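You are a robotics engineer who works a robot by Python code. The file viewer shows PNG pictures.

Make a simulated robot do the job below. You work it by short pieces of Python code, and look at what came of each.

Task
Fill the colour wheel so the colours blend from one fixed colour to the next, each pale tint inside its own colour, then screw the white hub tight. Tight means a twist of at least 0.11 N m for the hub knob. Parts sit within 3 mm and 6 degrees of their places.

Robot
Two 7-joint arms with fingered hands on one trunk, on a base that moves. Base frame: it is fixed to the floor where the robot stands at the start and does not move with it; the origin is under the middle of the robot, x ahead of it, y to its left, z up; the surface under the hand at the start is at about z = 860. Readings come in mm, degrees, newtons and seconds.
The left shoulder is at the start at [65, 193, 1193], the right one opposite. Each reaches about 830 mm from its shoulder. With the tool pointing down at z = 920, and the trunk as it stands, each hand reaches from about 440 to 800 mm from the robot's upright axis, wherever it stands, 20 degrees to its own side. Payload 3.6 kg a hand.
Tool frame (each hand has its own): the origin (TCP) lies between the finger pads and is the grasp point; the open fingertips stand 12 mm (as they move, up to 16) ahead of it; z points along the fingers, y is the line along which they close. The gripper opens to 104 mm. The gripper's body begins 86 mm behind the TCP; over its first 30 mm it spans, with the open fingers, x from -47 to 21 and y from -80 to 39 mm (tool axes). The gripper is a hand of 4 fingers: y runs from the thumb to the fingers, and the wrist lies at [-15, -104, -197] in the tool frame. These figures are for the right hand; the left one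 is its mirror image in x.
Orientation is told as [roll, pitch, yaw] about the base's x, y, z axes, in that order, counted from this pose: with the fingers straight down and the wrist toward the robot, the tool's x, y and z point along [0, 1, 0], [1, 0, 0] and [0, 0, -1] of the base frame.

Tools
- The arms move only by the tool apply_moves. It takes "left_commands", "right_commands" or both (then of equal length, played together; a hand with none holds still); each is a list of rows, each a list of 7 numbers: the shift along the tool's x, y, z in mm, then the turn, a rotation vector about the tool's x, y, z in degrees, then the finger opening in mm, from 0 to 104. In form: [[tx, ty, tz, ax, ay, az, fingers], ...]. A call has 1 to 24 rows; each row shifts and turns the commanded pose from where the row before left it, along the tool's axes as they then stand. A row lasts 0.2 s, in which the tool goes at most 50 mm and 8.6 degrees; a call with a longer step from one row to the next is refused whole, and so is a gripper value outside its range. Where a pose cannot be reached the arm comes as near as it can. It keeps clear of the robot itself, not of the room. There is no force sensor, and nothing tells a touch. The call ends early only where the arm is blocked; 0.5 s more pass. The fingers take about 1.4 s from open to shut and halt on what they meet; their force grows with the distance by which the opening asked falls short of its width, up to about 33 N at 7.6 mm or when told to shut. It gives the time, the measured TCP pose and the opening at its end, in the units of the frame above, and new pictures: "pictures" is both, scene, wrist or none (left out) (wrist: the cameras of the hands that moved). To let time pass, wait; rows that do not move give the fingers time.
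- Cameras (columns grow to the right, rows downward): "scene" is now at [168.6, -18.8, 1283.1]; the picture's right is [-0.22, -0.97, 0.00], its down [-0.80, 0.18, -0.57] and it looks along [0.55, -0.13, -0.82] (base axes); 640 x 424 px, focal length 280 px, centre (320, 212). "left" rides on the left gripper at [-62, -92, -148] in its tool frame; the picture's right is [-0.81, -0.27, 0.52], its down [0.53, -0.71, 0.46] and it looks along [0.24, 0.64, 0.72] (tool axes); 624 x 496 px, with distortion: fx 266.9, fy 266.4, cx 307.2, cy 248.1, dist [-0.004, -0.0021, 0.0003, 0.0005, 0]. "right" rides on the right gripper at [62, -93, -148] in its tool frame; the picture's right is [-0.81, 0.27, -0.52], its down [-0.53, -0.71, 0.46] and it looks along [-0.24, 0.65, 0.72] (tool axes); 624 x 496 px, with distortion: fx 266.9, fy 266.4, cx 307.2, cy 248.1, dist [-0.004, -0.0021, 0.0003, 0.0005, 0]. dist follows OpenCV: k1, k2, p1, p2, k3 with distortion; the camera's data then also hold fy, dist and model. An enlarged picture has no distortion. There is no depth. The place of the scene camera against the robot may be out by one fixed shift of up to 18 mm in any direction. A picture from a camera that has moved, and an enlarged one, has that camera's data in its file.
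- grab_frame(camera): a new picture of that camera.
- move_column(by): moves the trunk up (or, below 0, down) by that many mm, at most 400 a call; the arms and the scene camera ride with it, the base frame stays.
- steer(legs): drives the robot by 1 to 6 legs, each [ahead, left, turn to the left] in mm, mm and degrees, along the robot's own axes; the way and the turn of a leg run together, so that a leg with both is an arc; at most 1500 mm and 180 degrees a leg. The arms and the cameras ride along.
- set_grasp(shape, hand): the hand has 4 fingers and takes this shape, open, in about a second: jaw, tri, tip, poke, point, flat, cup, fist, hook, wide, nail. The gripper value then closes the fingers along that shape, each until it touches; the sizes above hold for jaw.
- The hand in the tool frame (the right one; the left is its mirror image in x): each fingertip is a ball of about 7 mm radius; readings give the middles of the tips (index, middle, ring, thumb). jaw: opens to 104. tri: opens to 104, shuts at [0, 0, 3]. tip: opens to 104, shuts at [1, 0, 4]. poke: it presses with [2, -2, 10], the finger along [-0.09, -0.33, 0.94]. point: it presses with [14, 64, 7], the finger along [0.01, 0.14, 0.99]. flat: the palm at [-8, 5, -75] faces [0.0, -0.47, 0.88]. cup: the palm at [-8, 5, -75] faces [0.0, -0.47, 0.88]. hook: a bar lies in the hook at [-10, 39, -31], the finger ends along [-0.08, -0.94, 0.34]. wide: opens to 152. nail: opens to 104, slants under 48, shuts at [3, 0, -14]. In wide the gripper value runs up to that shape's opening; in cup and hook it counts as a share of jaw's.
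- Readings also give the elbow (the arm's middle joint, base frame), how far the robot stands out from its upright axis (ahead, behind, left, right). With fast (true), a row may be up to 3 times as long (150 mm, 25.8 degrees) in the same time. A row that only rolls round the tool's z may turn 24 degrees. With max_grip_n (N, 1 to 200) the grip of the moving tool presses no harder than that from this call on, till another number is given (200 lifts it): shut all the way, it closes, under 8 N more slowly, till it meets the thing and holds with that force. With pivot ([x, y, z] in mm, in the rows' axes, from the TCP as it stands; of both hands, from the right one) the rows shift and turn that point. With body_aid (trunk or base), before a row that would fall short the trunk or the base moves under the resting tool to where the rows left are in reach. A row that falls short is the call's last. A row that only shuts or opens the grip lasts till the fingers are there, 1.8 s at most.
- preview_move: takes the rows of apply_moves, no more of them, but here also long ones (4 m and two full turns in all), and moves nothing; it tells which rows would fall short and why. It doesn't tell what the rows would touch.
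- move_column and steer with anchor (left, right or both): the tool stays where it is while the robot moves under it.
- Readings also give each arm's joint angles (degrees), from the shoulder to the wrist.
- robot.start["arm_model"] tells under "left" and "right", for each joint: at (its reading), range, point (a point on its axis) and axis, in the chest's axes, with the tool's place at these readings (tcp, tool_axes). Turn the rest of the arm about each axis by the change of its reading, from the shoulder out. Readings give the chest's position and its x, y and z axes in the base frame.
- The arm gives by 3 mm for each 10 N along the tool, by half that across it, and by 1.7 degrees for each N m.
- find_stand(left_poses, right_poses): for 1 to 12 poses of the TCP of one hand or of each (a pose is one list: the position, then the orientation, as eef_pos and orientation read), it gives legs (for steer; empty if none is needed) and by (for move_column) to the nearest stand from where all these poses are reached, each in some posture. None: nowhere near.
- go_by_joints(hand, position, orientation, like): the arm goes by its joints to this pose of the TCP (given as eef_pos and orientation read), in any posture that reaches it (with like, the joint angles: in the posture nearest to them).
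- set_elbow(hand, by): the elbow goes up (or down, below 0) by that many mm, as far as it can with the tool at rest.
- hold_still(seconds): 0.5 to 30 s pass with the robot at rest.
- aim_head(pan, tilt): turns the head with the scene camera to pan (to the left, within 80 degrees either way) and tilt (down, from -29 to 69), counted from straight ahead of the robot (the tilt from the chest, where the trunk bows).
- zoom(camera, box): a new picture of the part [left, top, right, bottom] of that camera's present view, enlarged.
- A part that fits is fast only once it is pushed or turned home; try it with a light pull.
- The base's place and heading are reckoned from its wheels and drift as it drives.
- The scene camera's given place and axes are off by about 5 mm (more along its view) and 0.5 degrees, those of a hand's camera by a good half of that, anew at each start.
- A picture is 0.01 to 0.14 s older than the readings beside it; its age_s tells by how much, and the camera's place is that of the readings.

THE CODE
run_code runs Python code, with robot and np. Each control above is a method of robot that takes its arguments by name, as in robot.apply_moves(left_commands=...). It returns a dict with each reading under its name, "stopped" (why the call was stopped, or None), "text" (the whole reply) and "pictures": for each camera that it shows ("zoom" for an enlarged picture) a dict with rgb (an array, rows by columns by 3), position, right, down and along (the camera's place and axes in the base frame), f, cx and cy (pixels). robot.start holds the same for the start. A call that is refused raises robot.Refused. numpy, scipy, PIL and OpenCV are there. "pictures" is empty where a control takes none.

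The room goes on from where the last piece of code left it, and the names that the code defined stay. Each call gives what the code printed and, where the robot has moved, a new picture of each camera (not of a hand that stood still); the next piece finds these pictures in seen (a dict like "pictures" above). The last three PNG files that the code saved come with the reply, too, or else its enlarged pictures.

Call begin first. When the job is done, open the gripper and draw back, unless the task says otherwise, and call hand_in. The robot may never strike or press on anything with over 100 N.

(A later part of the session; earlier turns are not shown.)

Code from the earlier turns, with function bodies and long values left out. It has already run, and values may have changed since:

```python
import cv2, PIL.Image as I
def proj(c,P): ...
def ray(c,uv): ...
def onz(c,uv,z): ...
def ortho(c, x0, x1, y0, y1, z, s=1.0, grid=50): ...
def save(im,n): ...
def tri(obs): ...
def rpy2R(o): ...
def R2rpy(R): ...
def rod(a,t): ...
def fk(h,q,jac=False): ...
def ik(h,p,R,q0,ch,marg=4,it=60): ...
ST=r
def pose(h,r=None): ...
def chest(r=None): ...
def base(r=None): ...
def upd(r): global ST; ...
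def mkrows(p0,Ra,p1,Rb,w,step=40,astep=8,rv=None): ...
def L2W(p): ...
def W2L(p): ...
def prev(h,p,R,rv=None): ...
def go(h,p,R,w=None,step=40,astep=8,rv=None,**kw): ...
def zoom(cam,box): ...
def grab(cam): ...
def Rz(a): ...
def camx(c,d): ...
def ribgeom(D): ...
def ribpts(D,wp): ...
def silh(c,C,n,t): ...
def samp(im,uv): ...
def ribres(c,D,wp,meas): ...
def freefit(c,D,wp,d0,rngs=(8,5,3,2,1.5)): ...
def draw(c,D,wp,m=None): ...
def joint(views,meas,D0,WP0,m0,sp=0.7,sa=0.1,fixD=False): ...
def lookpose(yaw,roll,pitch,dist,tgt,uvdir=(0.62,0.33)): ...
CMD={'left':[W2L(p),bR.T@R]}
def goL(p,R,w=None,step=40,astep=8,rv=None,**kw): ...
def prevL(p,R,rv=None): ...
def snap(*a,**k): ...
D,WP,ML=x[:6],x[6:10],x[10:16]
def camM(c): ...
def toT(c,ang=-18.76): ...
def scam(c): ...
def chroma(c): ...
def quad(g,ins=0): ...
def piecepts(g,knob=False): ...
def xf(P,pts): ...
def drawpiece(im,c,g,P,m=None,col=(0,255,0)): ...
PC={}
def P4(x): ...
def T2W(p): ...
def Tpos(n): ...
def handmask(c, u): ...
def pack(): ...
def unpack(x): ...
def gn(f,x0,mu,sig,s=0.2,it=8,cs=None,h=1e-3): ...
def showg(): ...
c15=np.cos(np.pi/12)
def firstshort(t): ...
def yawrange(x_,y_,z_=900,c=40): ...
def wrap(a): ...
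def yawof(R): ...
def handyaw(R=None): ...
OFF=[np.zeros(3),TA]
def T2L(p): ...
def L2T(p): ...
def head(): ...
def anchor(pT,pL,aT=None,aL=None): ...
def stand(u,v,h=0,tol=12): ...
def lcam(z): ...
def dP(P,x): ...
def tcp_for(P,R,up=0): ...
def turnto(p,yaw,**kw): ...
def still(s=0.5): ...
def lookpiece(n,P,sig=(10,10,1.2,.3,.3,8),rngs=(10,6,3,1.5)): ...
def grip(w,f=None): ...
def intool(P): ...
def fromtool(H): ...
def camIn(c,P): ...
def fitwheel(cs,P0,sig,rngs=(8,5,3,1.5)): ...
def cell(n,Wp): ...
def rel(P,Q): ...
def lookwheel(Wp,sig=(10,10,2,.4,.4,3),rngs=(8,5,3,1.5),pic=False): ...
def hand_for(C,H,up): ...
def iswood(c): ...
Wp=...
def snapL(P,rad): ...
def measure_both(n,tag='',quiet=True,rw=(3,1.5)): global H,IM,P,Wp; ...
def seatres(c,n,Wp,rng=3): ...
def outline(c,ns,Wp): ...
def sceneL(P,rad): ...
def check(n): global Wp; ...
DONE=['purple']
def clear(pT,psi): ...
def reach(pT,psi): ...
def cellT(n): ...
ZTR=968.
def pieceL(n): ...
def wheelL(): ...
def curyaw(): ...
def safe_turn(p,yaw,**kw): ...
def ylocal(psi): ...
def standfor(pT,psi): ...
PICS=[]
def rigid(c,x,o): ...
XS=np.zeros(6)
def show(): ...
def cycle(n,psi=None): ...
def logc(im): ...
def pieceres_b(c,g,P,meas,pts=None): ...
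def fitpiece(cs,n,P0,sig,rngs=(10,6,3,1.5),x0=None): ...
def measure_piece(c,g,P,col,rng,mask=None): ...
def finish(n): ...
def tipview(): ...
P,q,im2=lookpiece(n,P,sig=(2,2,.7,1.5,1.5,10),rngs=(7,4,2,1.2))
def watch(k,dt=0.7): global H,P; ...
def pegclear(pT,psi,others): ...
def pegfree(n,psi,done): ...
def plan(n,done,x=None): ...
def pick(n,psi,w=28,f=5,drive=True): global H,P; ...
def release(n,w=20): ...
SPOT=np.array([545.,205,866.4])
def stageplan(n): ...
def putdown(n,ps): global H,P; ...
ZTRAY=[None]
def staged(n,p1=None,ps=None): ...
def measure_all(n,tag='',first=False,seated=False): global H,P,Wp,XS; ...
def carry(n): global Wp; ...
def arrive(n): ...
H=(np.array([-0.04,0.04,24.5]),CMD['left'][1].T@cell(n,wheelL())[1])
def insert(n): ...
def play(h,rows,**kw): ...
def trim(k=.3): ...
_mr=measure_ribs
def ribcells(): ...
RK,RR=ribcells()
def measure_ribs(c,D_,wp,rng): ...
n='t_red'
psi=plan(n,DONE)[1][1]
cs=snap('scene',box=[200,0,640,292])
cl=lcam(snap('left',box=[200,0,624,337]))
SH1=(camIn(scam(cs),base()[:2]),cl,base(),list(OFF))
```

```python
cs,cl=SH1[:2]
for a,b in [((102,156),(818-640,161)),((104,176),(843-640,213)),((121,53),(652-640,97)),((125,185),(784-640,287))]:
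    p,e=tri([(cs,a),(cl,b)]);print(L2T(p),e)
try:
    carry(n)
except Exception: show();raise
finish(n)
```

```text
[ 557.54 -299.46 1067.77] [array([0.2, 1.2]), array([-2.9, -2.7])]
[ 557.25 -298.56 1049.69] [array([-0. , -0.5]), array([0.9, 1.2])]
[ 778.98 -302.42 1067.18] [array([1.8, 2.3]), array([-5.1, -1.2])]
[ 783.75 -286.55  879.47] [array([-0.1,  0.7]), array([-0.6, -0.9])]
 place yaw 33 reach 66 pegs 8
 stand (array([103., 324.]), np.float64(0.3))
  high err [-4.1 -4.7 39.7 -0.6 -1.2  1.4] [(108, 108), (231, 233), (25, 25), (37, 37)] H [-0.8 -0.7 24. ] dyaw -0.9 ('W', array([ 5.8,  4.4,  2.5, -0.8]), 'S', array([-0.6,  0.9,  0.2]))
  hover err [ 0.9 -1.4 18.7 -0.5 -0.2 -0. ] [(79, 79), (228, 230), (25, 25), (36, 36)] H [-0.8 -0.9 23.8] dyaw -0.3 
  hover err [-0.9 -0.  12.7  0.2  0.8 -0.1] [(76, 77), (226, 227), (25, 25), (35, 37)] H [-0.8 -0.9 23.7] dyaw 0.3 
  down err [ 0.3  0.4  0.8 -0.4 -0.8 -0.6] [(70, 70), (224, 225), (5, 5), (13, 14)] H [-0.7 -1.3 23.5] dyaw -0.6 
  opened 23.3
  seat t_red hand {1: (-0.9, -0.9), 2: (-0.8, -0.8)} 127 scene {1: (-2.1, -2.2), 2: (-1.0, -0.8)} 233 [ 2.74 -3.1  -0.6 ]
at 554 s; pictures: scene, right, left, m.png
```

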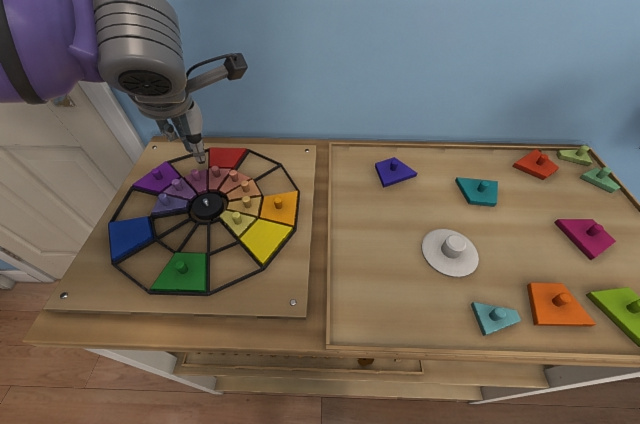

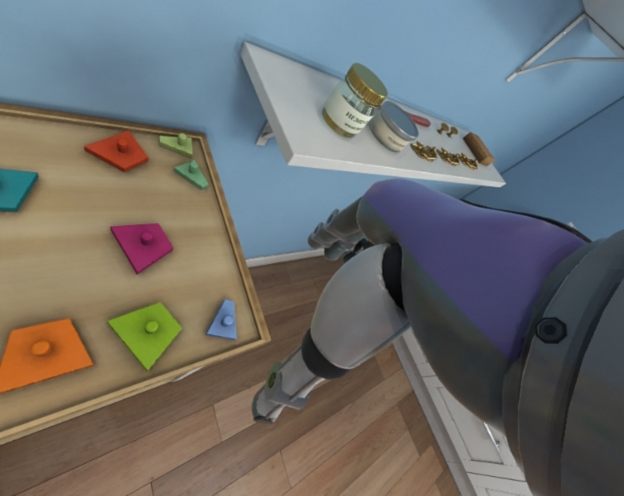

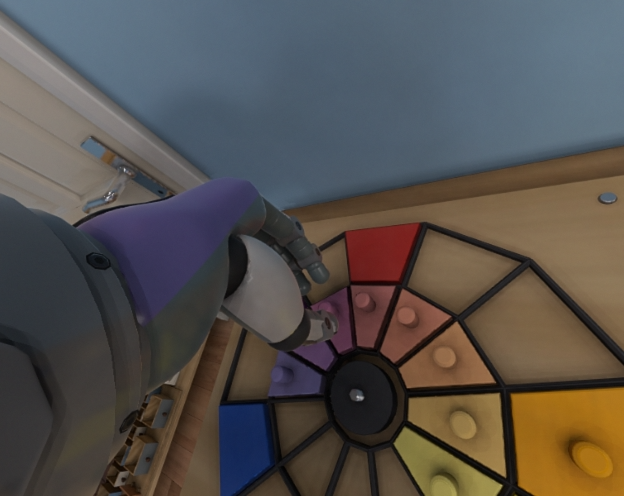

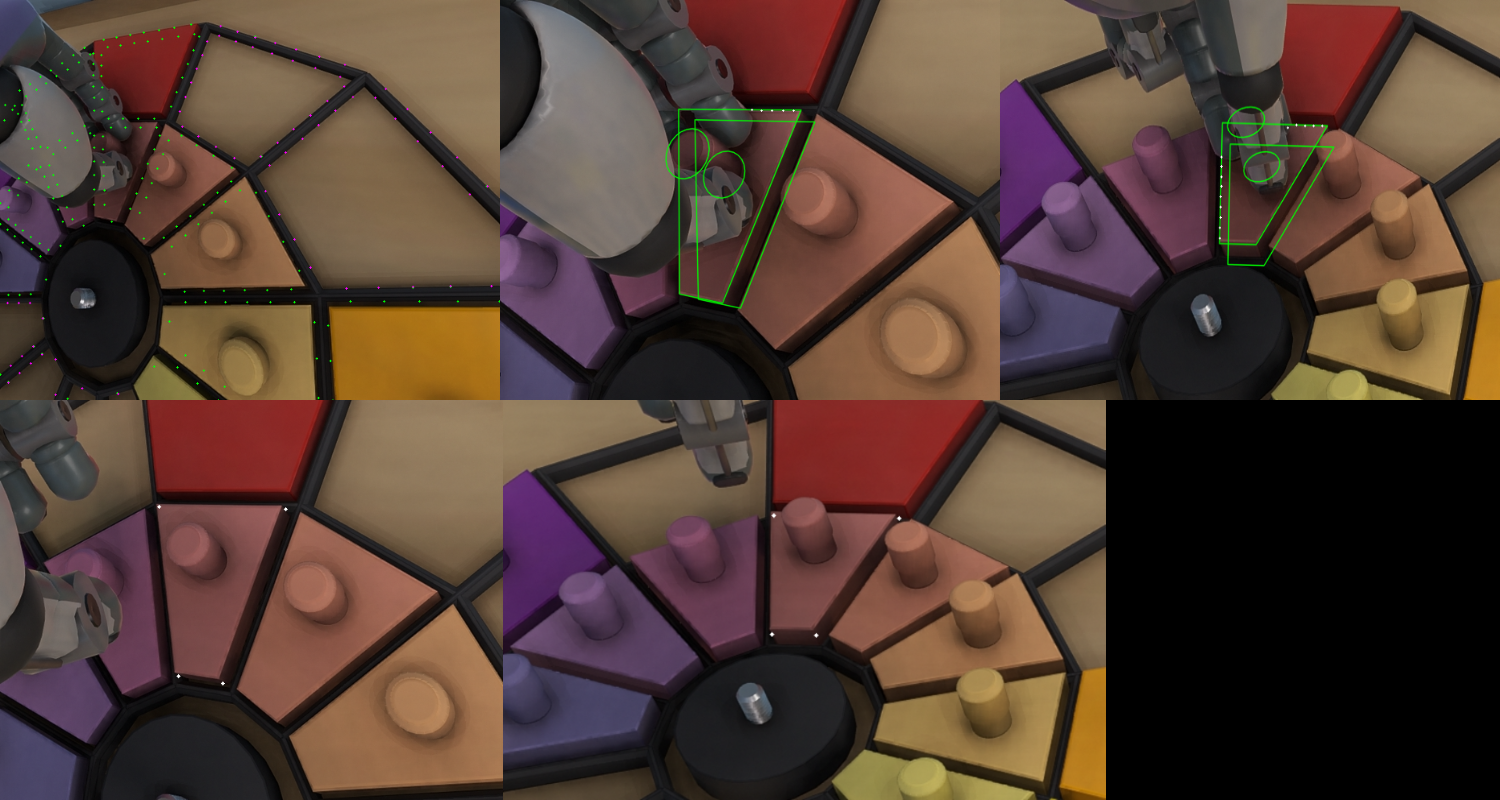

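```python
def stageplan(n,p1s=None):
    x=PC[n]['x'];best=None
    for p1 in (p1s or range(-30,135 if x[1]>-100 else 35,5)):
        m1=reach(x,p1)
        if p1s is None and (m1<0 or not clear(x,p1)):continue
        for ps in range(-15,125,10):
            pl=plan(n,DONE,np.r_[SPOT,wrap(x[3]+ps-p1)])[1]
            if pl is None:continue
            s=min(m1,25)+pl[0]-abs(p1-35)*.04-abs(ps-35)*.04
            if best is None or s>best[0]:best=(round(s,1),p1,ps,pl)
    return best
staged('t_blue')
```

```text
t_blue stage (63.4, 30, 25, (39, 115, 87, 45, 12))
 stand (array([ -86., -392.]), np.float64(0.4))
  look t_blue d [-1.56 -4.4  -0.66  0.02 -0.01 -0.68] n 46 e 0.05
  look t_blue d [ 0.58  1.17  0.1   0.   -0.   -0.03] n 31 e 0.04
Traceback (most recent call last):
  File "code60", line 12, in <module>
    staged('t_blue')
    ~~~~~~^^^^^^^^^^
  File "code50", line 32, in staged
    pick(n,p1);ZTRAY[0]=P[0][2]-40
    ~~~~^^^^^^
  File "code47", line 42, in pick
    if not 2<ST['left_width']<12: raise RuntimeError('width %s'%ST['left_width'])
                                  ^^^^^^^^^^^^^^^^^^^^^^^^^^^^^^^^^^^^^^^^^^^^^^^
RuntimeError: width 14.3
at 566 s; pictures: scene, right, left, m.png
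```

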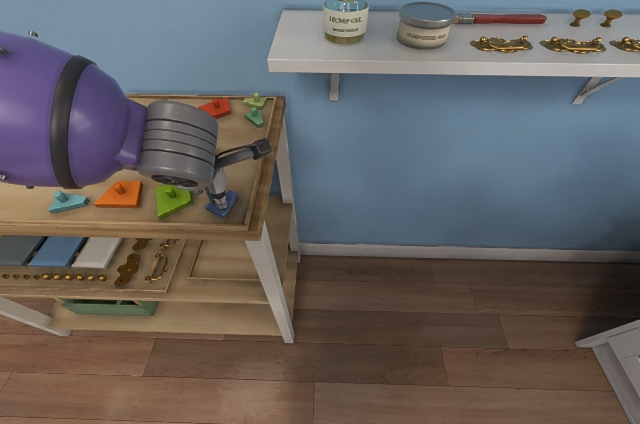

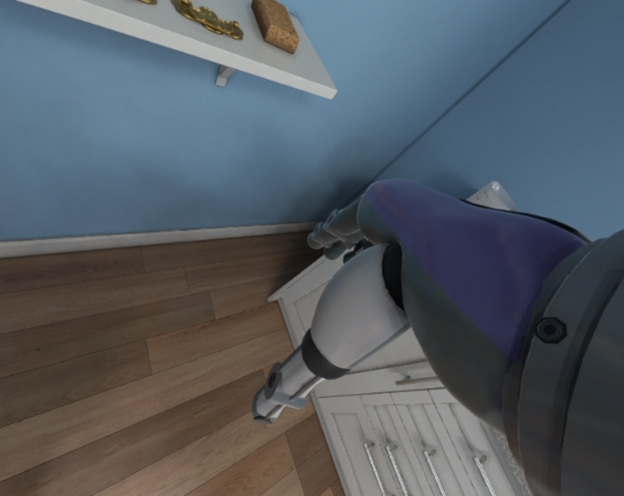

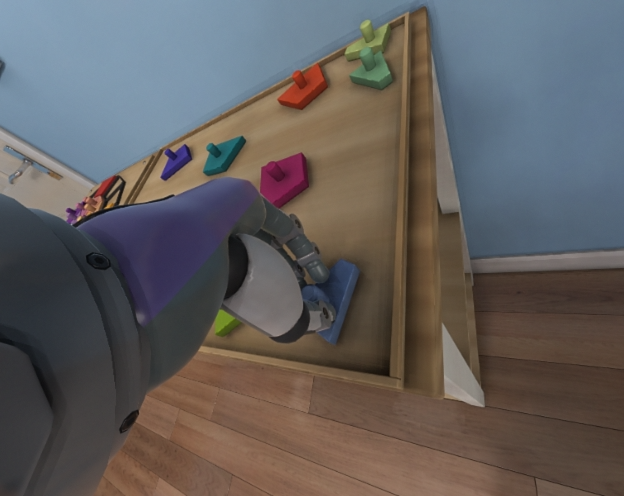

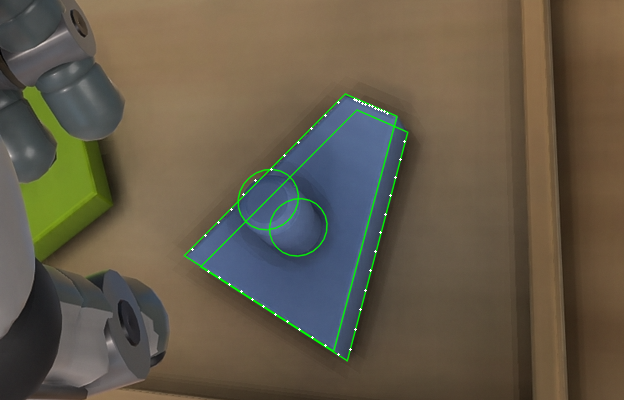

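```python
n='t_blue'
print(ST['left_width'],ST['left_fingertips'])
for i in range(3): still();print(ST['left_width'],ST['left_fingertips'])
P1,q,im=lookpiece(n,P,sig=(2,2,.7,1.5,1.5,10),rngs=(7,4,2,1.2));print(intool(P1)[0])
save(np.hstack([im,tipview()]),'m.png')
```

```text
14.3 [[-9.2, 16.8, 3.0], [8.9, 10.9, 4.1], [24.8, -6.5, -62.1], [-1.3, -11.8, 2.7]]
12.1 [[-9.3, 18.2, 4.0], [8.9, 10.9, 4.1], [24.6, -5.9, -62.4], [0.1, -11.2, 4.1]]
12.7 [[-8.3, 16.3, 3.2], [9.2, 10.1, 4.3], [25.4, -5.4, -63.6], [0.1, -11.2, 4.1]]
12.8 [[-8.3, 16.3, 3.2], [8.7, 10.8, 3.3], [25.9, -5.2, -64.8], [0.1, -11.2, 4.1]]
  look t_blue d [ 2.86  0.36  0.17 -0.08  0.04 -0.02] n 23 e 0.02
[-0.8   2.67 24.33]
at 568 s; pictures: scene, m.png
```

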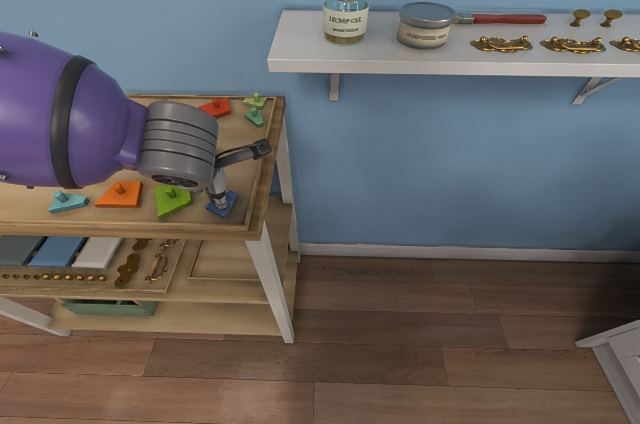

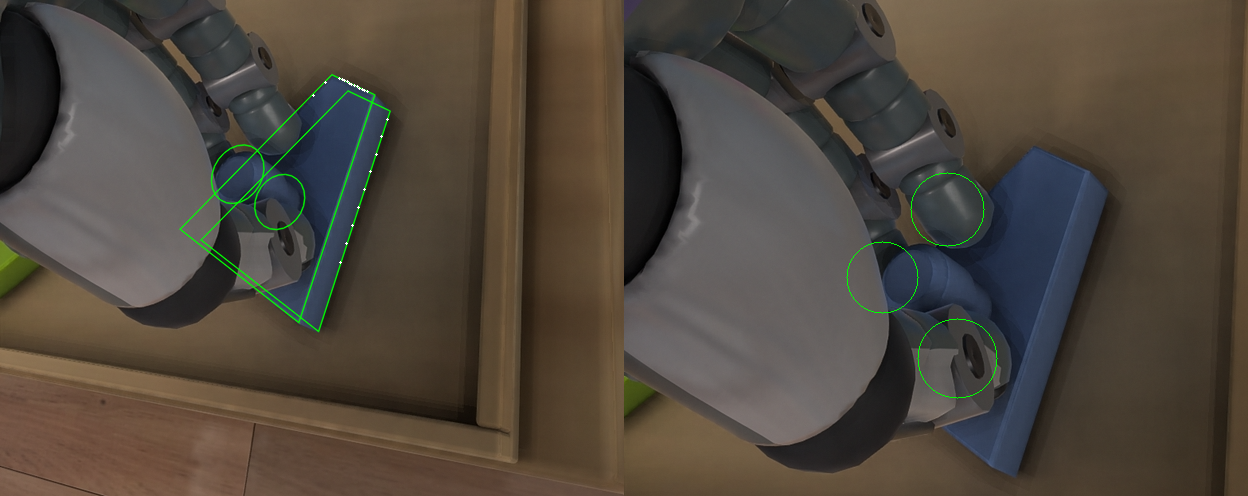

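```python
def close_on(n,R,f=6):
    global P,H
    for k in range(3):
        H=intool(P);grip(0,f);still()
        ft=np.array(ST['left_fingertips'])
        if 2<ST['left_width']<11.5 and abs(ft[0,1]-ft[1,1])<6.5: return
        print('  regrip',ST['left_width'],ST['left_fingertips'])
        grip(26);still()
        P,q,im=lookpiece(n,P,sig=(3,3,.5,.3,.3,8),rngs=(6,3,1.2))
        goL(tcp_for(P,R,1),R)
    raise RuntimeError('no good pinch')
def lift(n,R):
    global P,H
    goL(CMD['left'][0]+[0,0,16],R,step=6);goL(CMD['left'][0]+[0,0,24],R,step=12)
    P,q,im=lookpiece(n,fromtool(H),sig=(2,2,.7,1.5,1.5,10),rngs=(6,3,2,1.2));H=intool(P);PICS[:]=[im]
    print('  held',H[0],ST['left_width'],ST['left_fingertips'][:2])
    if q['n']<9 or abs(q['x'][:3]).max()>4 or abs(q['x'][3:5]).max()>6 or ST['left_width']<2: raise RuntimeError('bad hold')
def descend(n,R):
    global P
    goL(tcp_for(P,R,22),R,step=20)
    P,q,im=lookpiece(n,P,sig=(2,2,.6,.2,.2,.7),rngs=(4,2,1.2))
    if q['n']<12 or abs(q['x'][:3]).max()>3: PICS[:]=[im];raise RuntimeError('poor fit 2')
    goL(tcp_for(P,R,0),R,step=11)
    c=snapL(P[0]+[0,0,10],60);P1,q=fitpiece([c],n,P,(1.2,1.2,.4,.2,.2,.5),(3,1.5))
    if q['n']>=12 and np.hypot(*q['x'][:2])>1.0: P=P1;goL(tcp_for(P,R,0),R)
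def pick(n,psi,w=28,f=6):
    global H,P
    x=PC[n]['x'];assert clear(x,psi)
    p0=CMD['left'][0]
    if p0[2]<ZTR-5: goL([p0[0],p0[1],ZTR],CMD['left'][1])
    safe_turn([505,ylocal(psi),ZTR],psi,w=w)
    print(' stand',stand(*standfor(x,psi)))
    P=pieceL(n);R=rpy2R([0,0,psi-head()])
    off=R@[22,-12,0]
    if not clear(x[:3]+Rz(head())@off,psi):off=off*0
    safe_turn(tcp_for(P,R,58)+off,psi-head(),w=w)
    P,q,im=lookpiece(n,P,sig=(12,12,1.2,.3,.3,5),rngs=(18,12,6,3,1.5));PICS[:]=[im]
    if q['n']<24 or q['e']>.25: raise RuntimeError('poor fit')
    anchor(x[:3],P[0])
    descend(n,R);close_on(n,R,f);lift(n,R)
    p0=CMD['left'][0];goL([p0[0],p0[1],ZTR],R)
GH=21.5
R=CMD['left'][1];grip(26);still()
P,q,im=lookpiece(n,P1,sig=(3,3,.5,.3,.3,8),rngs=(6,3,1.2));goL(tcp_for(P,R,.5),R)
close_on(n,R);lift(n,R);ZTRAY[0]=P[0][2]-40
p0=CMD['left'][0];goL([p0[0],p0[1],ZTR],R)
putdown(n,25);print(plan(n,DONE));cycle(n)
```

```text
look t_blue d [ 0.   -0.95 -0.02  0.02  0.01 -2.41] n 24 e 0.04
  look t_blue d [ 1.56  0.52  0.07 -0.22  0.31 -5.62] n 25 e 0.04
  held [-0.01  1.62 25.43] 3.3 [[-9.7, 8.9, 4.6], [7.4, 12.1, 5.6]]
 stand (array([40., 33.]), np.float64(0.4))
  look t_blue d [-0.76  1.05 -0.    0.3  -0.05 -0.97] n 24 e 0.05
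(-18, (39, 100, 82, 60, 10))
t_blue pick yaw 100
 stand (array([36., -5.]), np.float64(0.5))
  look t_blue d [-3.51  2.63  0.05  0.02 -0.    0.91] n 48 e 0.02
  look t_blue d [-0.79  0.02  0.14  0.01  0.02 -0.03] n 36 e 0.04
  look t_blue d [-0.08 -0.94 -0.02  0.06 -0.    5.6 ] n 23 e 0.03
  held [ 0.54 -0.92 25.02] 7.4 [[-9.3, 5.7, 4.7], [9.4, 9.4, 4.0]]
 place yaw 75 reach 85 pegs 7
 stand (array([ 56., 355.]), np.float64(0.5))
  high err [17.9 19.3 43.1  0.2  1.1 -0.5] [(108, 108), (205, 207), (23, 23), (36, 38)] H [-0.  -1.8 24.2] dyaw -1.5 ('W', array([24.9, -8.2,  0.1, -1.1]), 'S', array([ 5.5, -3.9, -1. ]))
  hover err [-0.1  0.1 17.4 -0.8  0.4  0.9] [(97, 99), (194, 199), (23, 24), (38, 41)] H [-0.2 -1.6 23.7] dyaw 0.8 
  down err [0.3 0.2 0.9 0.  0.8 0.4] [(94, 94), (189, 190), (7, 8), (24, 27)] H [-0.4 -1.7 23.7] dyaw 0.5 
  opened 23.3
  seat t_blue hand {0: (-0.4, 0.2), 1: (-1.5, -1.1)} 120 scene {0: (-1.1, -0.5), 1: (-0.0, 0.5), 3: (0.8, 0.9)} 213 [-6.02  5.1   0.76]
at 610 s; pictures: scene, right, left, m.png
```

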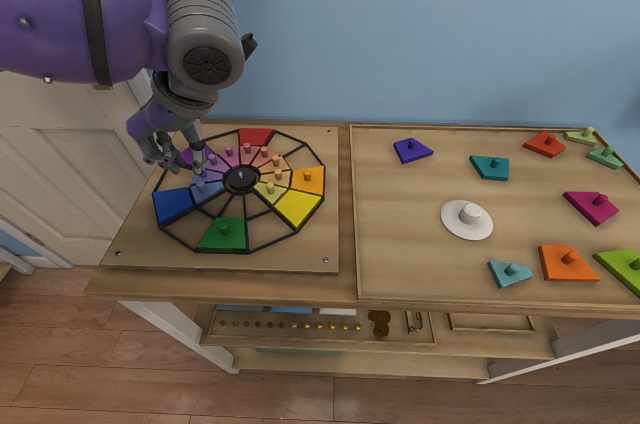

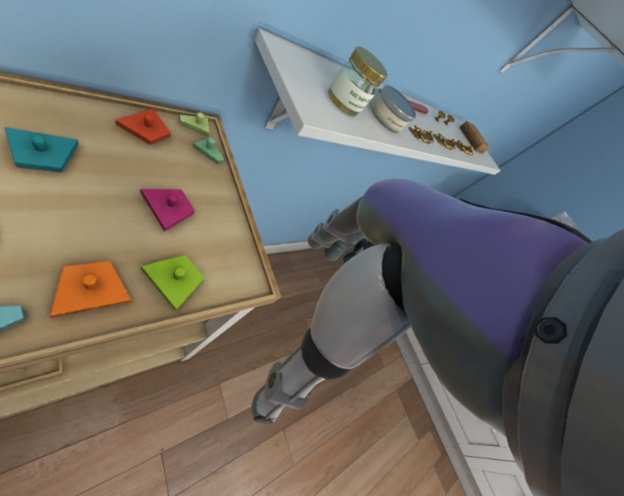

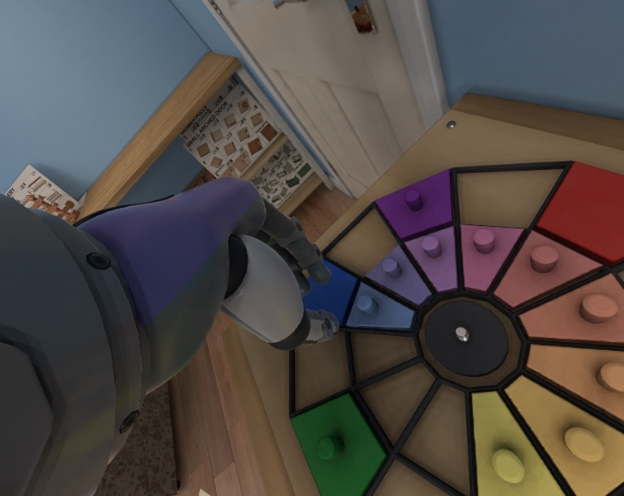

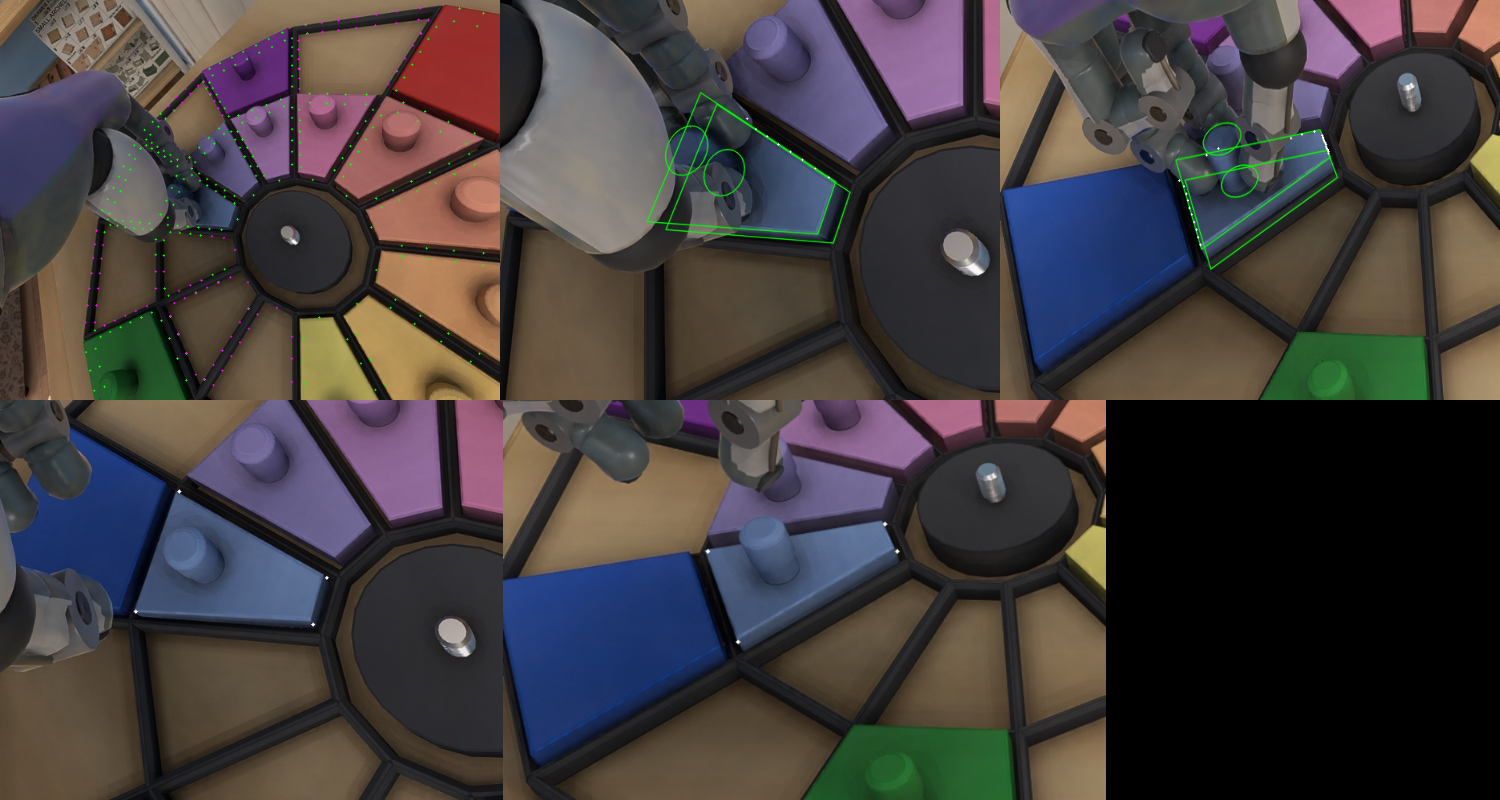

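```python
n='t_teal';print(plan(n,DONE),stageplan(n))
cycle(n)
# side view of the fingers, drawn on the plane through the tool's y and z
grip(28);still();p,R=CMD['left'];c=rigid(sceneL(p+[0,0,70],110),XS,Wp[0])
ys=np.arange(-130,100,.5);zs=np.arange(-200,30,.5)
Pp=p+ys[None,:,None]*R[:,1]+zs[:,None,None]*R[:,2]
uv=proj(c,Pp).astype(np.float32)-.5;im=cv2.remap(c['rgb'],uv[...,0],uv[...,1],cv2.INTER_LINEAR)
for y_ in range(-120,100,20):cv2.line(im,((y_+130)*2,0),((y_+130)*2,460),(0,255,0) if y_ else (255,0,0),1)
save(im,'side.png');print(curyaw())
```

```text
(56, (39, 60, 116, 44, 11)) (64.0, 35, 35, (39, 60, 116, 44, 11))
t_teal pick yaw 60
 stand (array([ -90., -132.]), np.float64(1.2))
  look t_teal d [-8.46 -1.81 -0.18 -0.01 -0.    0.36] n 48 e 0.01
  look t_teal d [-0.08 -0.87  0.07  0.03 -0.   -0.18] n 38 e 0.07
  look t_teal d [ 0.27  0.69  0.03 -0.08 -0.07  8.11] n 23 e 0.01
  held [ 0.43  0.72 24.97] 1.5 [[-9.6, 7.4, 3.6], [9.3, 11.1, 4.3]]
Traceback (most recent call last):
  File "code35", line 26, in cycle
    trim();return _cycle(n,psi)
                  ~~~~~~^^^^^^^
  File "code34", line 116, in cycle
    pick(n,psi);carry(n)
    ~~~~^^^^^^^
  File "code62", line 40, in pick
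    descend(n,R);close_on(n,R,f);lift(n,R)
                                 ~~~~^^^^^
  File "code62", line 17, in lift
    if q['n']<9 or abs(q['x'][:3]).max()>4 or abs(q['x'][3:5]).max()>6 or ST['left_width']<2: raise RuntimeError('bad hold')
                                                                                              ^^^^^^^^^^^^^^^^^^^^^^^^^^^^^^
RuntimeError: bad hold
at 622 s; pictures: scene, right, left, m.png
```

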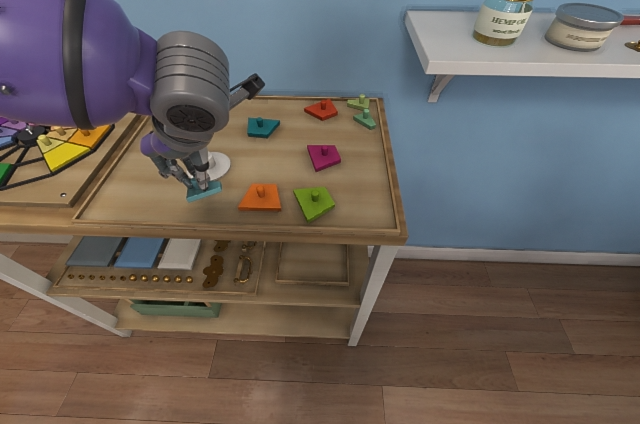

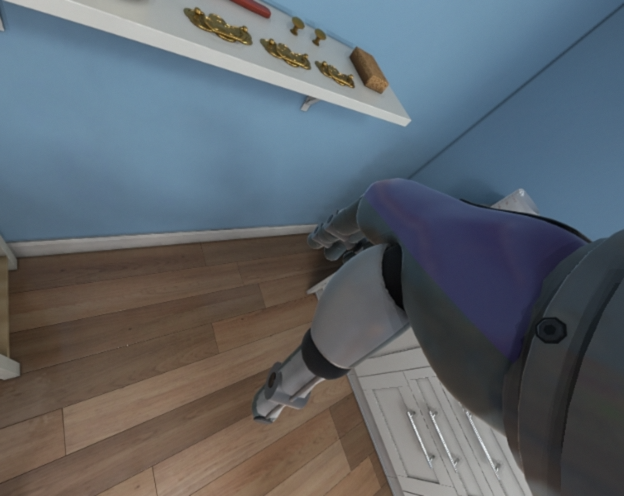

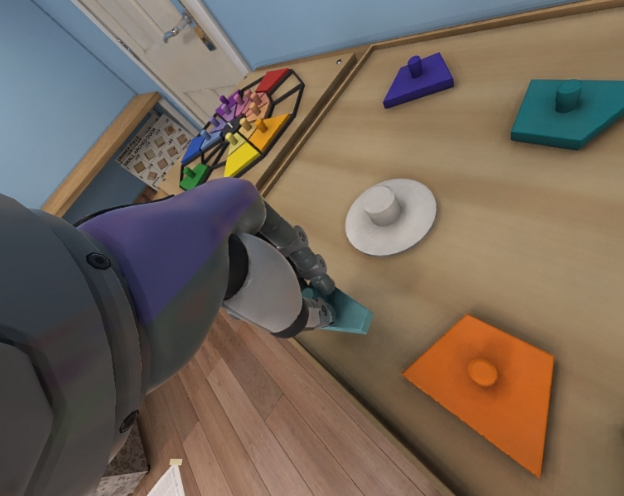

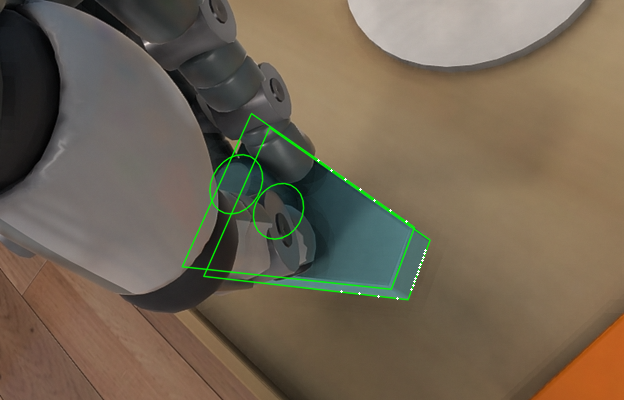

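```python
def pinchok():
    ft=np.array(ST['left_fingertips']);gap=(ft[0,1]+ft[1,1])/2-ft[3,1]
    return 17.5<gap<24.5 and abs(ft[0,1]-ft[1,1])<6.5
def close_on(n,R,f=6):
    global P,H
    for k in range(3):
        H=intool(P);grip(0,f);still()
        if pinchok(): return
        print('  regrip',ST['left_width'],ST['left_fingertips'])
        grip(26);still()
        P,q,im=lookpiece(n,P,sig=(3,3,.5,.3,.3,8),rngs=(6,3,1.2))
        goL(tcp_for(P,R,.5),R)
    raise RuntimeError('no good pinch')
def lift(n,R):
    global P,H
    goL(CMD['left'][0]+[0,0,16],R,step=6);goL(CMD['left'][0]+[0,0,24],R,step=12)
    P,q,im=lookpiece(n,fromtool(H),sig=(2,2,.7,1.5,1.5,10),rngs=(6,3,2,1.2));H=intool(P);PICS[:]=[im]
    print('  held',H[0],ST['left_width'],ST['left_fingertips'][:2],ST['left_fingertips'][3])
    if q['n']<9 or abs(q['x'][:3]).max()>4 or abs(q['x'][3:5]).max()>6: raise RuntimeError('bad hold')
print(ST['left_fingertips'],pinchok())
p0,R=CMD['left'];goL([p0[0],p0[1],ZTR],R)
carry(n);finish(n)
grip(28);still();safe_turn(CMD['left'][0],90);p,R=CMD['left'];c=rigid(sceneL(p+[0,0,80],140),XS,Wp[0])
ys=np.arange(-130,100,.5);zs=np.arange(-200,30,.5)
Pp=p+ys[None,:,None]*R[:,1]+zs[:,None,None]*R[:,2]
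uv=proj(c,Pp).astype(np.float32)-.5;im=cv2.remap(c['rgb'],uv[...,0],uv[...,1],cv2.INTER_LINEAR)
for y_ in range(-120,100,20):cv2.line(im,((y_+130)*2,0),((y_+130)*2,460),(0,255,0) if y_ else (255,0,0),1)
save(im,'side.png');print(curyaw())
```

```text
[[-9.6, 7.4, 3.6], [9.3, 11.1, 4.3], [25.7, -5.1, -63.4], [0.0, -11.1, 4.4]] True
 place yaw 106 reach 54 pegs 8
 stand (array([ 20., 320.]), np.float64(0.8))
  high err [ 9.8 -0.7 42.6 -1.7  2.3 -2.3] [(97, 99), (195, 195), (24, 24), (37, 37)] H [-0.1 -0.4 24.4] dyaw -2.4 ('W', array([ 8.7, -7.2,  0.3, -0.5]), 'S', array([-1.9, -6.6, -0.5]))
  hover err [ 0.1  0.  18.3 -0.6 -0.1  0. ] [(88, 88), (175, 176), (23, 23), (37, 38)] H [-0.  -0.5 24.2] dyaw 0.1 
  down err [0.3 1.5 1.  0.3 0.5 3. ] [(83, 83), (170, 170), (0, 0), (11, 14)] H [ 0.9 -1.9 24.6] dyaw 2.6 
  opened 23.6
  seat t_teal hand {0: (-0.9, -0.8), 1: (-1.6, -1.5)} 104 scene {0: (-2.5, -2.5), 3: (-0.7, -0.7)} 179 [ 2.43  7.54 -0.61]
89.99999999999993
at 638 s; pictures: scene, right, left, m.png, side.png
```

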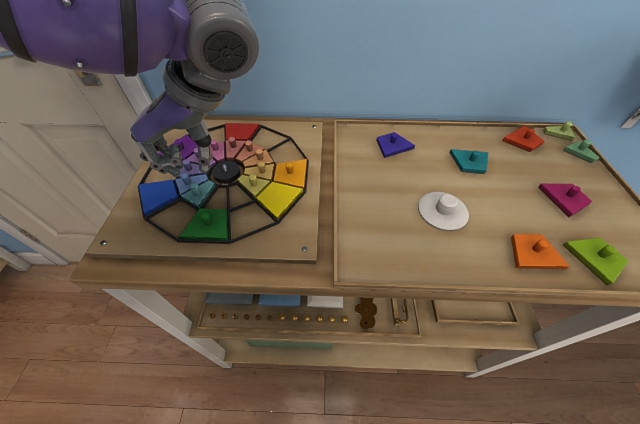

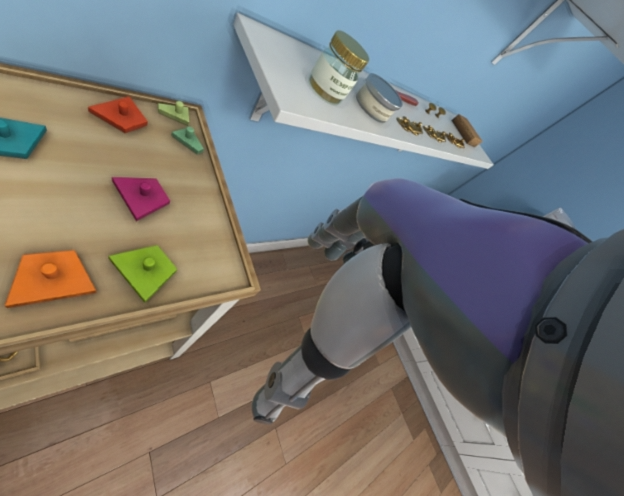

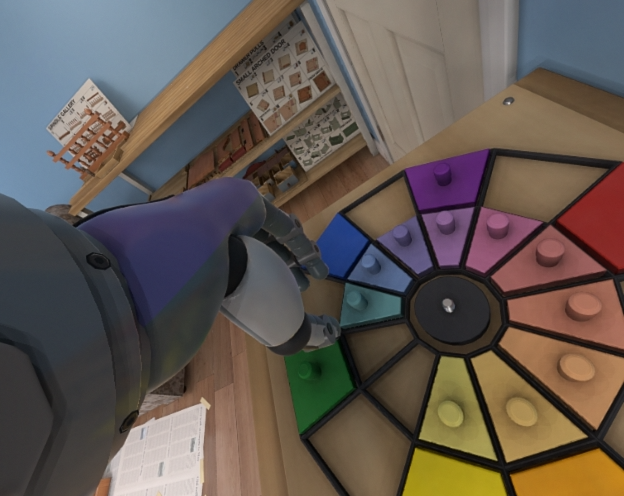

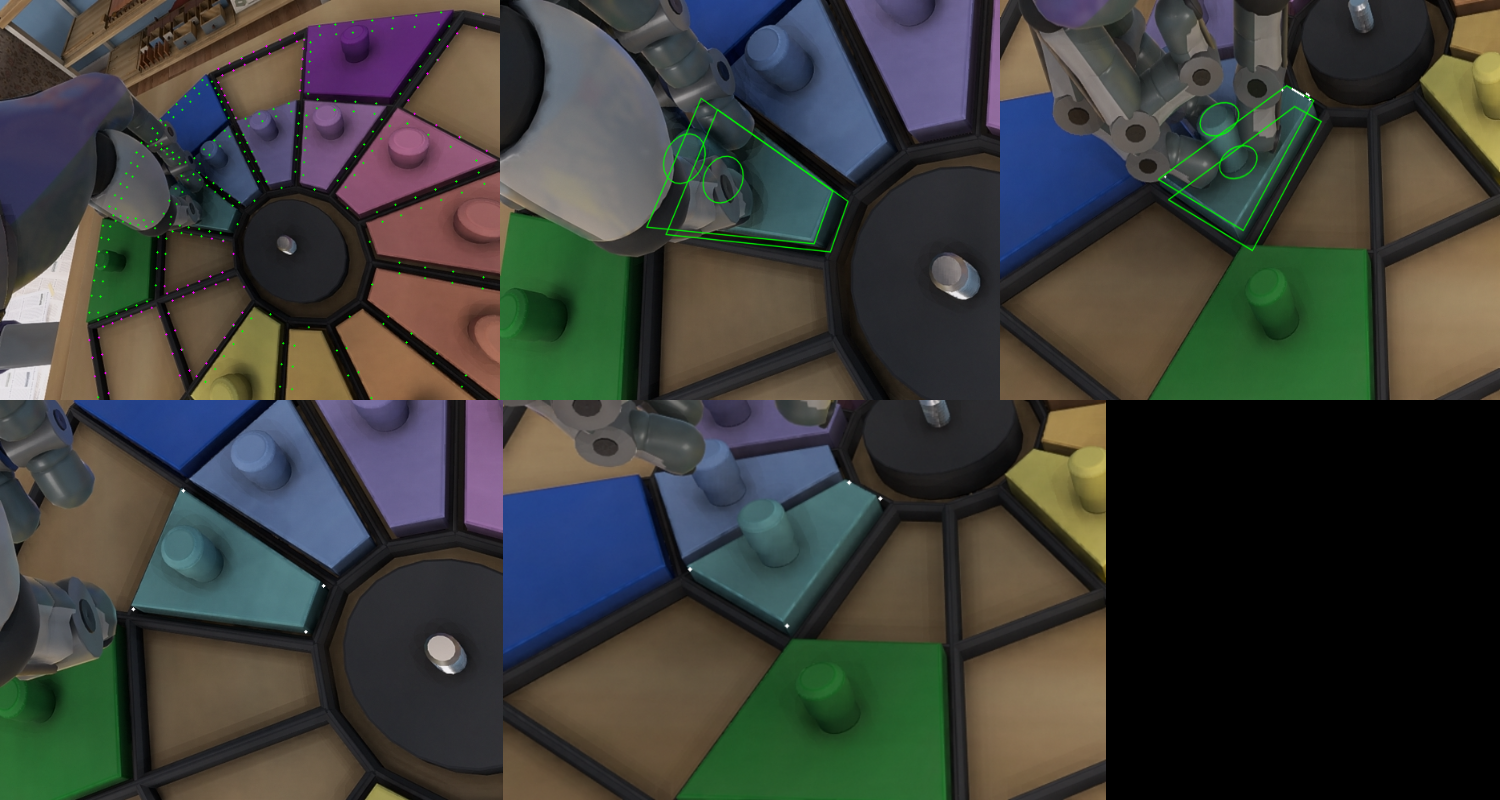

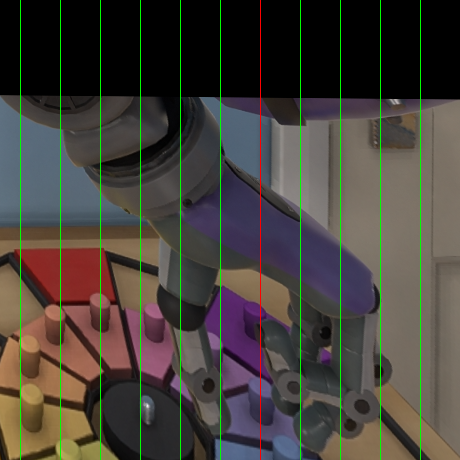

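```python
safe_turn([520,0,1000],90);still()
p,R=CMD['left'];c=rigid(sceneL(p+[0,0,50],120),XS,Wp[0])
ys=np.arange(-80,100,.25);zs=np.arange(-120,30,.25)
Pp=p+ys[None,:,None]*R[:,1]+zs[:,None,None]*R[:,2]
uv=proj(c,Pp).astype(np.float32)-.5;im=cv2.remap(c['rgb'],uv[...,0],uv[...,1],cv2.INTER_LINEAR)
for y_ in range(-60,100,20):cv2.line(im,((y_+80)*4,0),((y_+80)*4,600),(0,255,0) if y_ else (255,0,0),1)
for z_ in range(-100,30,20):cv2.line(im,(0,(z_+120)*4),(720,(z_+120)*4),(0,255,0) if z_ else (255,0,0),1)
save(im,'side.png');print(ST['left_fingertips'],c['position'])
SW=[]
sw=T2L([812,497,1193])
for pp,yaw in (([520,100,1090],20),([520,330,1090],-15)):
    safe_turn(pp,yaw);still()
    p,R=CMD['left'];cc=lcam(dict(cmd=CMD['left'],f=266.9,cx=307.2,cy=248.1));uv=proj(cc,sw);print(uv)
    m=np.clip(uv,[104,83],[520,413]);SW.append(lcam(snap('left',box=[m[0]-104,m[1]-82.6,m[0]+104,m[1]+82.6])))
save(np.hstack([s['rgb'][:494] for s in SW]),'m.png')
```

```text
[[-9.0, 21.4, 3.2], [8.8, 20.7, 4.0], [23.8, -7.6, -54.5], [-0.1, -21.6, 2.3]] [ 183.48   -8.39 1256.44]
[219.71  21.56]
[251.78 -17.59]
at 646 s; pictures: scene, left, side.png, m.png
```

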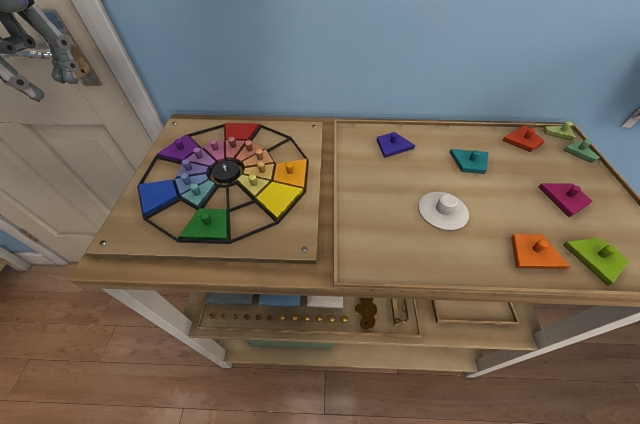

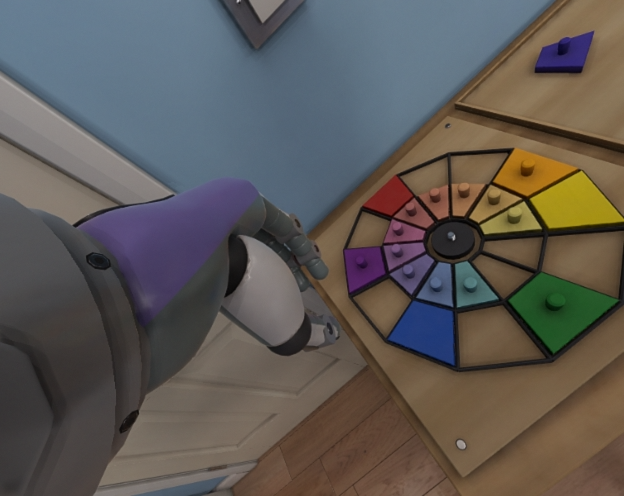

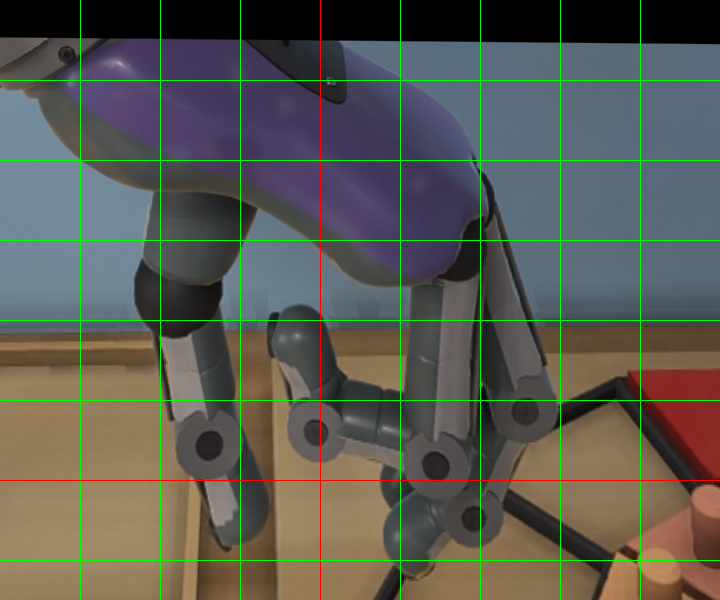

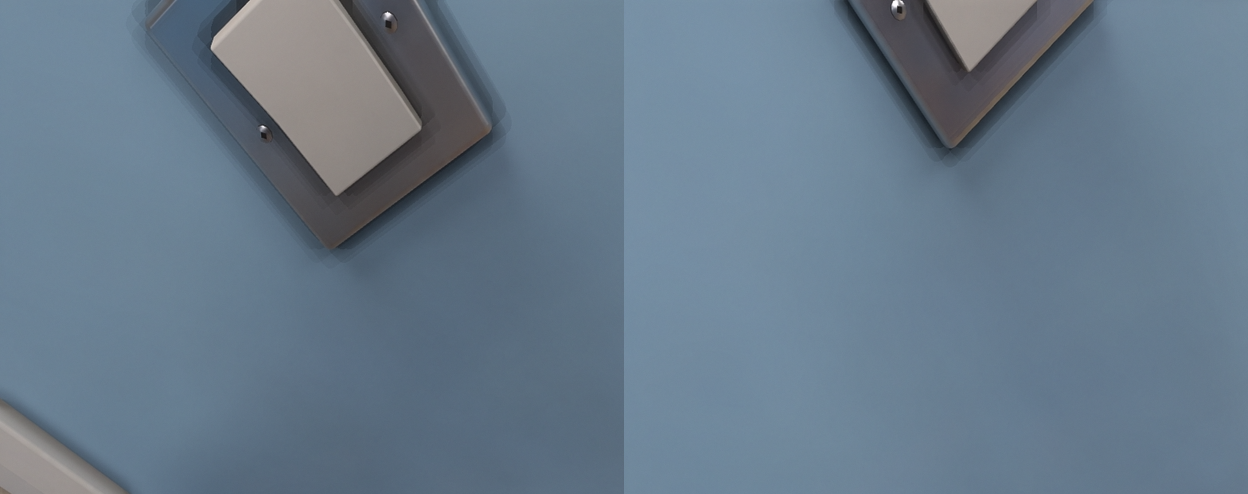

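```python
for a,b in [((333,249),(951-624,147)),((337,194),(969-624,71)),((264,132),(898-624,9))]:
    p,e=tri([(SW[0],a),(SW[1],b)]);print(L2T(p),e)
print(PC['t_lime']['x'],PC['t_green']['x'],PC['redor']['x'])
```

```text
[ 805.87  533.1  1148.95] [array([-1.6, -2.2]), array([1.7, 2.2])]
[ 799.23  512.97 1163.93] [array([-0.7, -1. ]), array([0.7, 1. ])]
[ 802.22  522.67 1191.86] [array([-0.9, -1.2]), array([0.8, 1.2])]
[ 753.5  -226.73  866.4   -99.34] [ 688.39 -232.91  866.4    28.65] [ 723.91 -131.38  866.4    35.55]
at 646 s; pictures: none, as the robot has not moved
```

```python
KEY=[(-104,15,55),(-92,-60,30),(49,-9,8),(49,9,8),(35,27,8),(0,25,25)]
def clear(pT,psi):
    for a,b,r_ in KEY:
        q=np.array(pT[:2])+Rz(psi)[:2,:2]@[a,b]
        if q[0]+r_>792:return False
        if a<-50 and q[0]+r_>540 and q[1]-r_<-280:return False
    return True
safe_turn([505,200,1000],0)
print(stageplan('t_green'))
staged('t_green')
```

```text
(np.float64(42.3), -25, 105, (43, -10, 11, 30, 10))
t_green stage (np.float64(42.3), -25, 105, (43, -10, 11, 30, 10))
 stand (array([ 106., -340.]), np.float64(1.0))
  look t_green d [-4.13  1.44  0.03 -0.01 -0.02 -0.03] n 48 e 0.02
  look t_green d [ 1.86  0.48  0.22 -0.   -0.02 -0.03] n 36 e 0.03
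  look t_green d [-0.3   0.43 -0.03 -0.04  0.2  16.65] n 24 e 0.03
  held [ 0.55 -0.46 25.03] 7.2 [[-7.2, 8.3, 3.4], [8.1, 10.2, 4.0]] [-0.6, -12.5, 2.7]
 stand (array([ 38., -13.]), np.float64(0.9))
  look t_green d [ 0.15 -0.42 -0.03 -0.04  0.05 -2.67] n 23 e 0.03
(7, (44, 5, 12, 45, 10))
t_green pick yaw 5
 stand (array([44., 48.]), np.float64(1.1))
  look t_green d [ 3.51 -1.07  0.44  0.01 -0.09 -2.19] n 48 e 0.06
  look t_green d [-0.22  1.24 -0.04  0.    0.01 -0.11] n 32 e 0.02
  look t_green d [ 0.45  0.83  0.05 -0.1   0.06  5.9 ] n 15 e 0.02
  held [ 1.1   0.5  24.95] 6.1 [[-9.5, 6.1, 3.6], [9.1, 10.2, 4.1]] [-0.7, -11.8, 3.3]
 place yaw 8 reach 48 pegs 12
 stand (array([ 13., 349.]), np.float64(0.9))
  high err [ 8.  -2.6 41.4  0.5  0.2  0.3] [(136, 136), (170, 170), (15, 15), (29, 30)] H [ 1.   0.6 25.5] dyaw -0.3 ('W', array([ 8.2, -4.3,  0.4, -0.9]), 'S', array([ 1.4, -0.9, -0.7]))
  hover err [-0.1 -1.9 17.1  0.2  0.7  0.2] [(141, 141), (171, 172), (15, 15), (28, 28)] H [ 1.1  0.9 25.7] dyaw -0.1 
  hover err [ 0.6  0.1 12.4  0.4  0.  -0.2] [(137, 138), (173, 174), (15, 15), (28, 28)] H [ 1.   1.  25.6] dyaw -0.0 
  down err [-0.2 -0.1  1.3 -0.  -0.  -0.3] [(132, 132), (167, 169), (0, 0), (4, 4)] H [ 1.1  1.  25.6] dyaw -0.2 
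  opened 17.6
  seat t_green hand {0: (-0.8, -0.6), 3: (-0.7, -0.7)} 146 scene {0: (-0.4, -0.2), 3: (-0.6, -0.4)} 179 [-1.95  1.64  0.98]
at 701 s; pictures: scene, right, left, m.png
```

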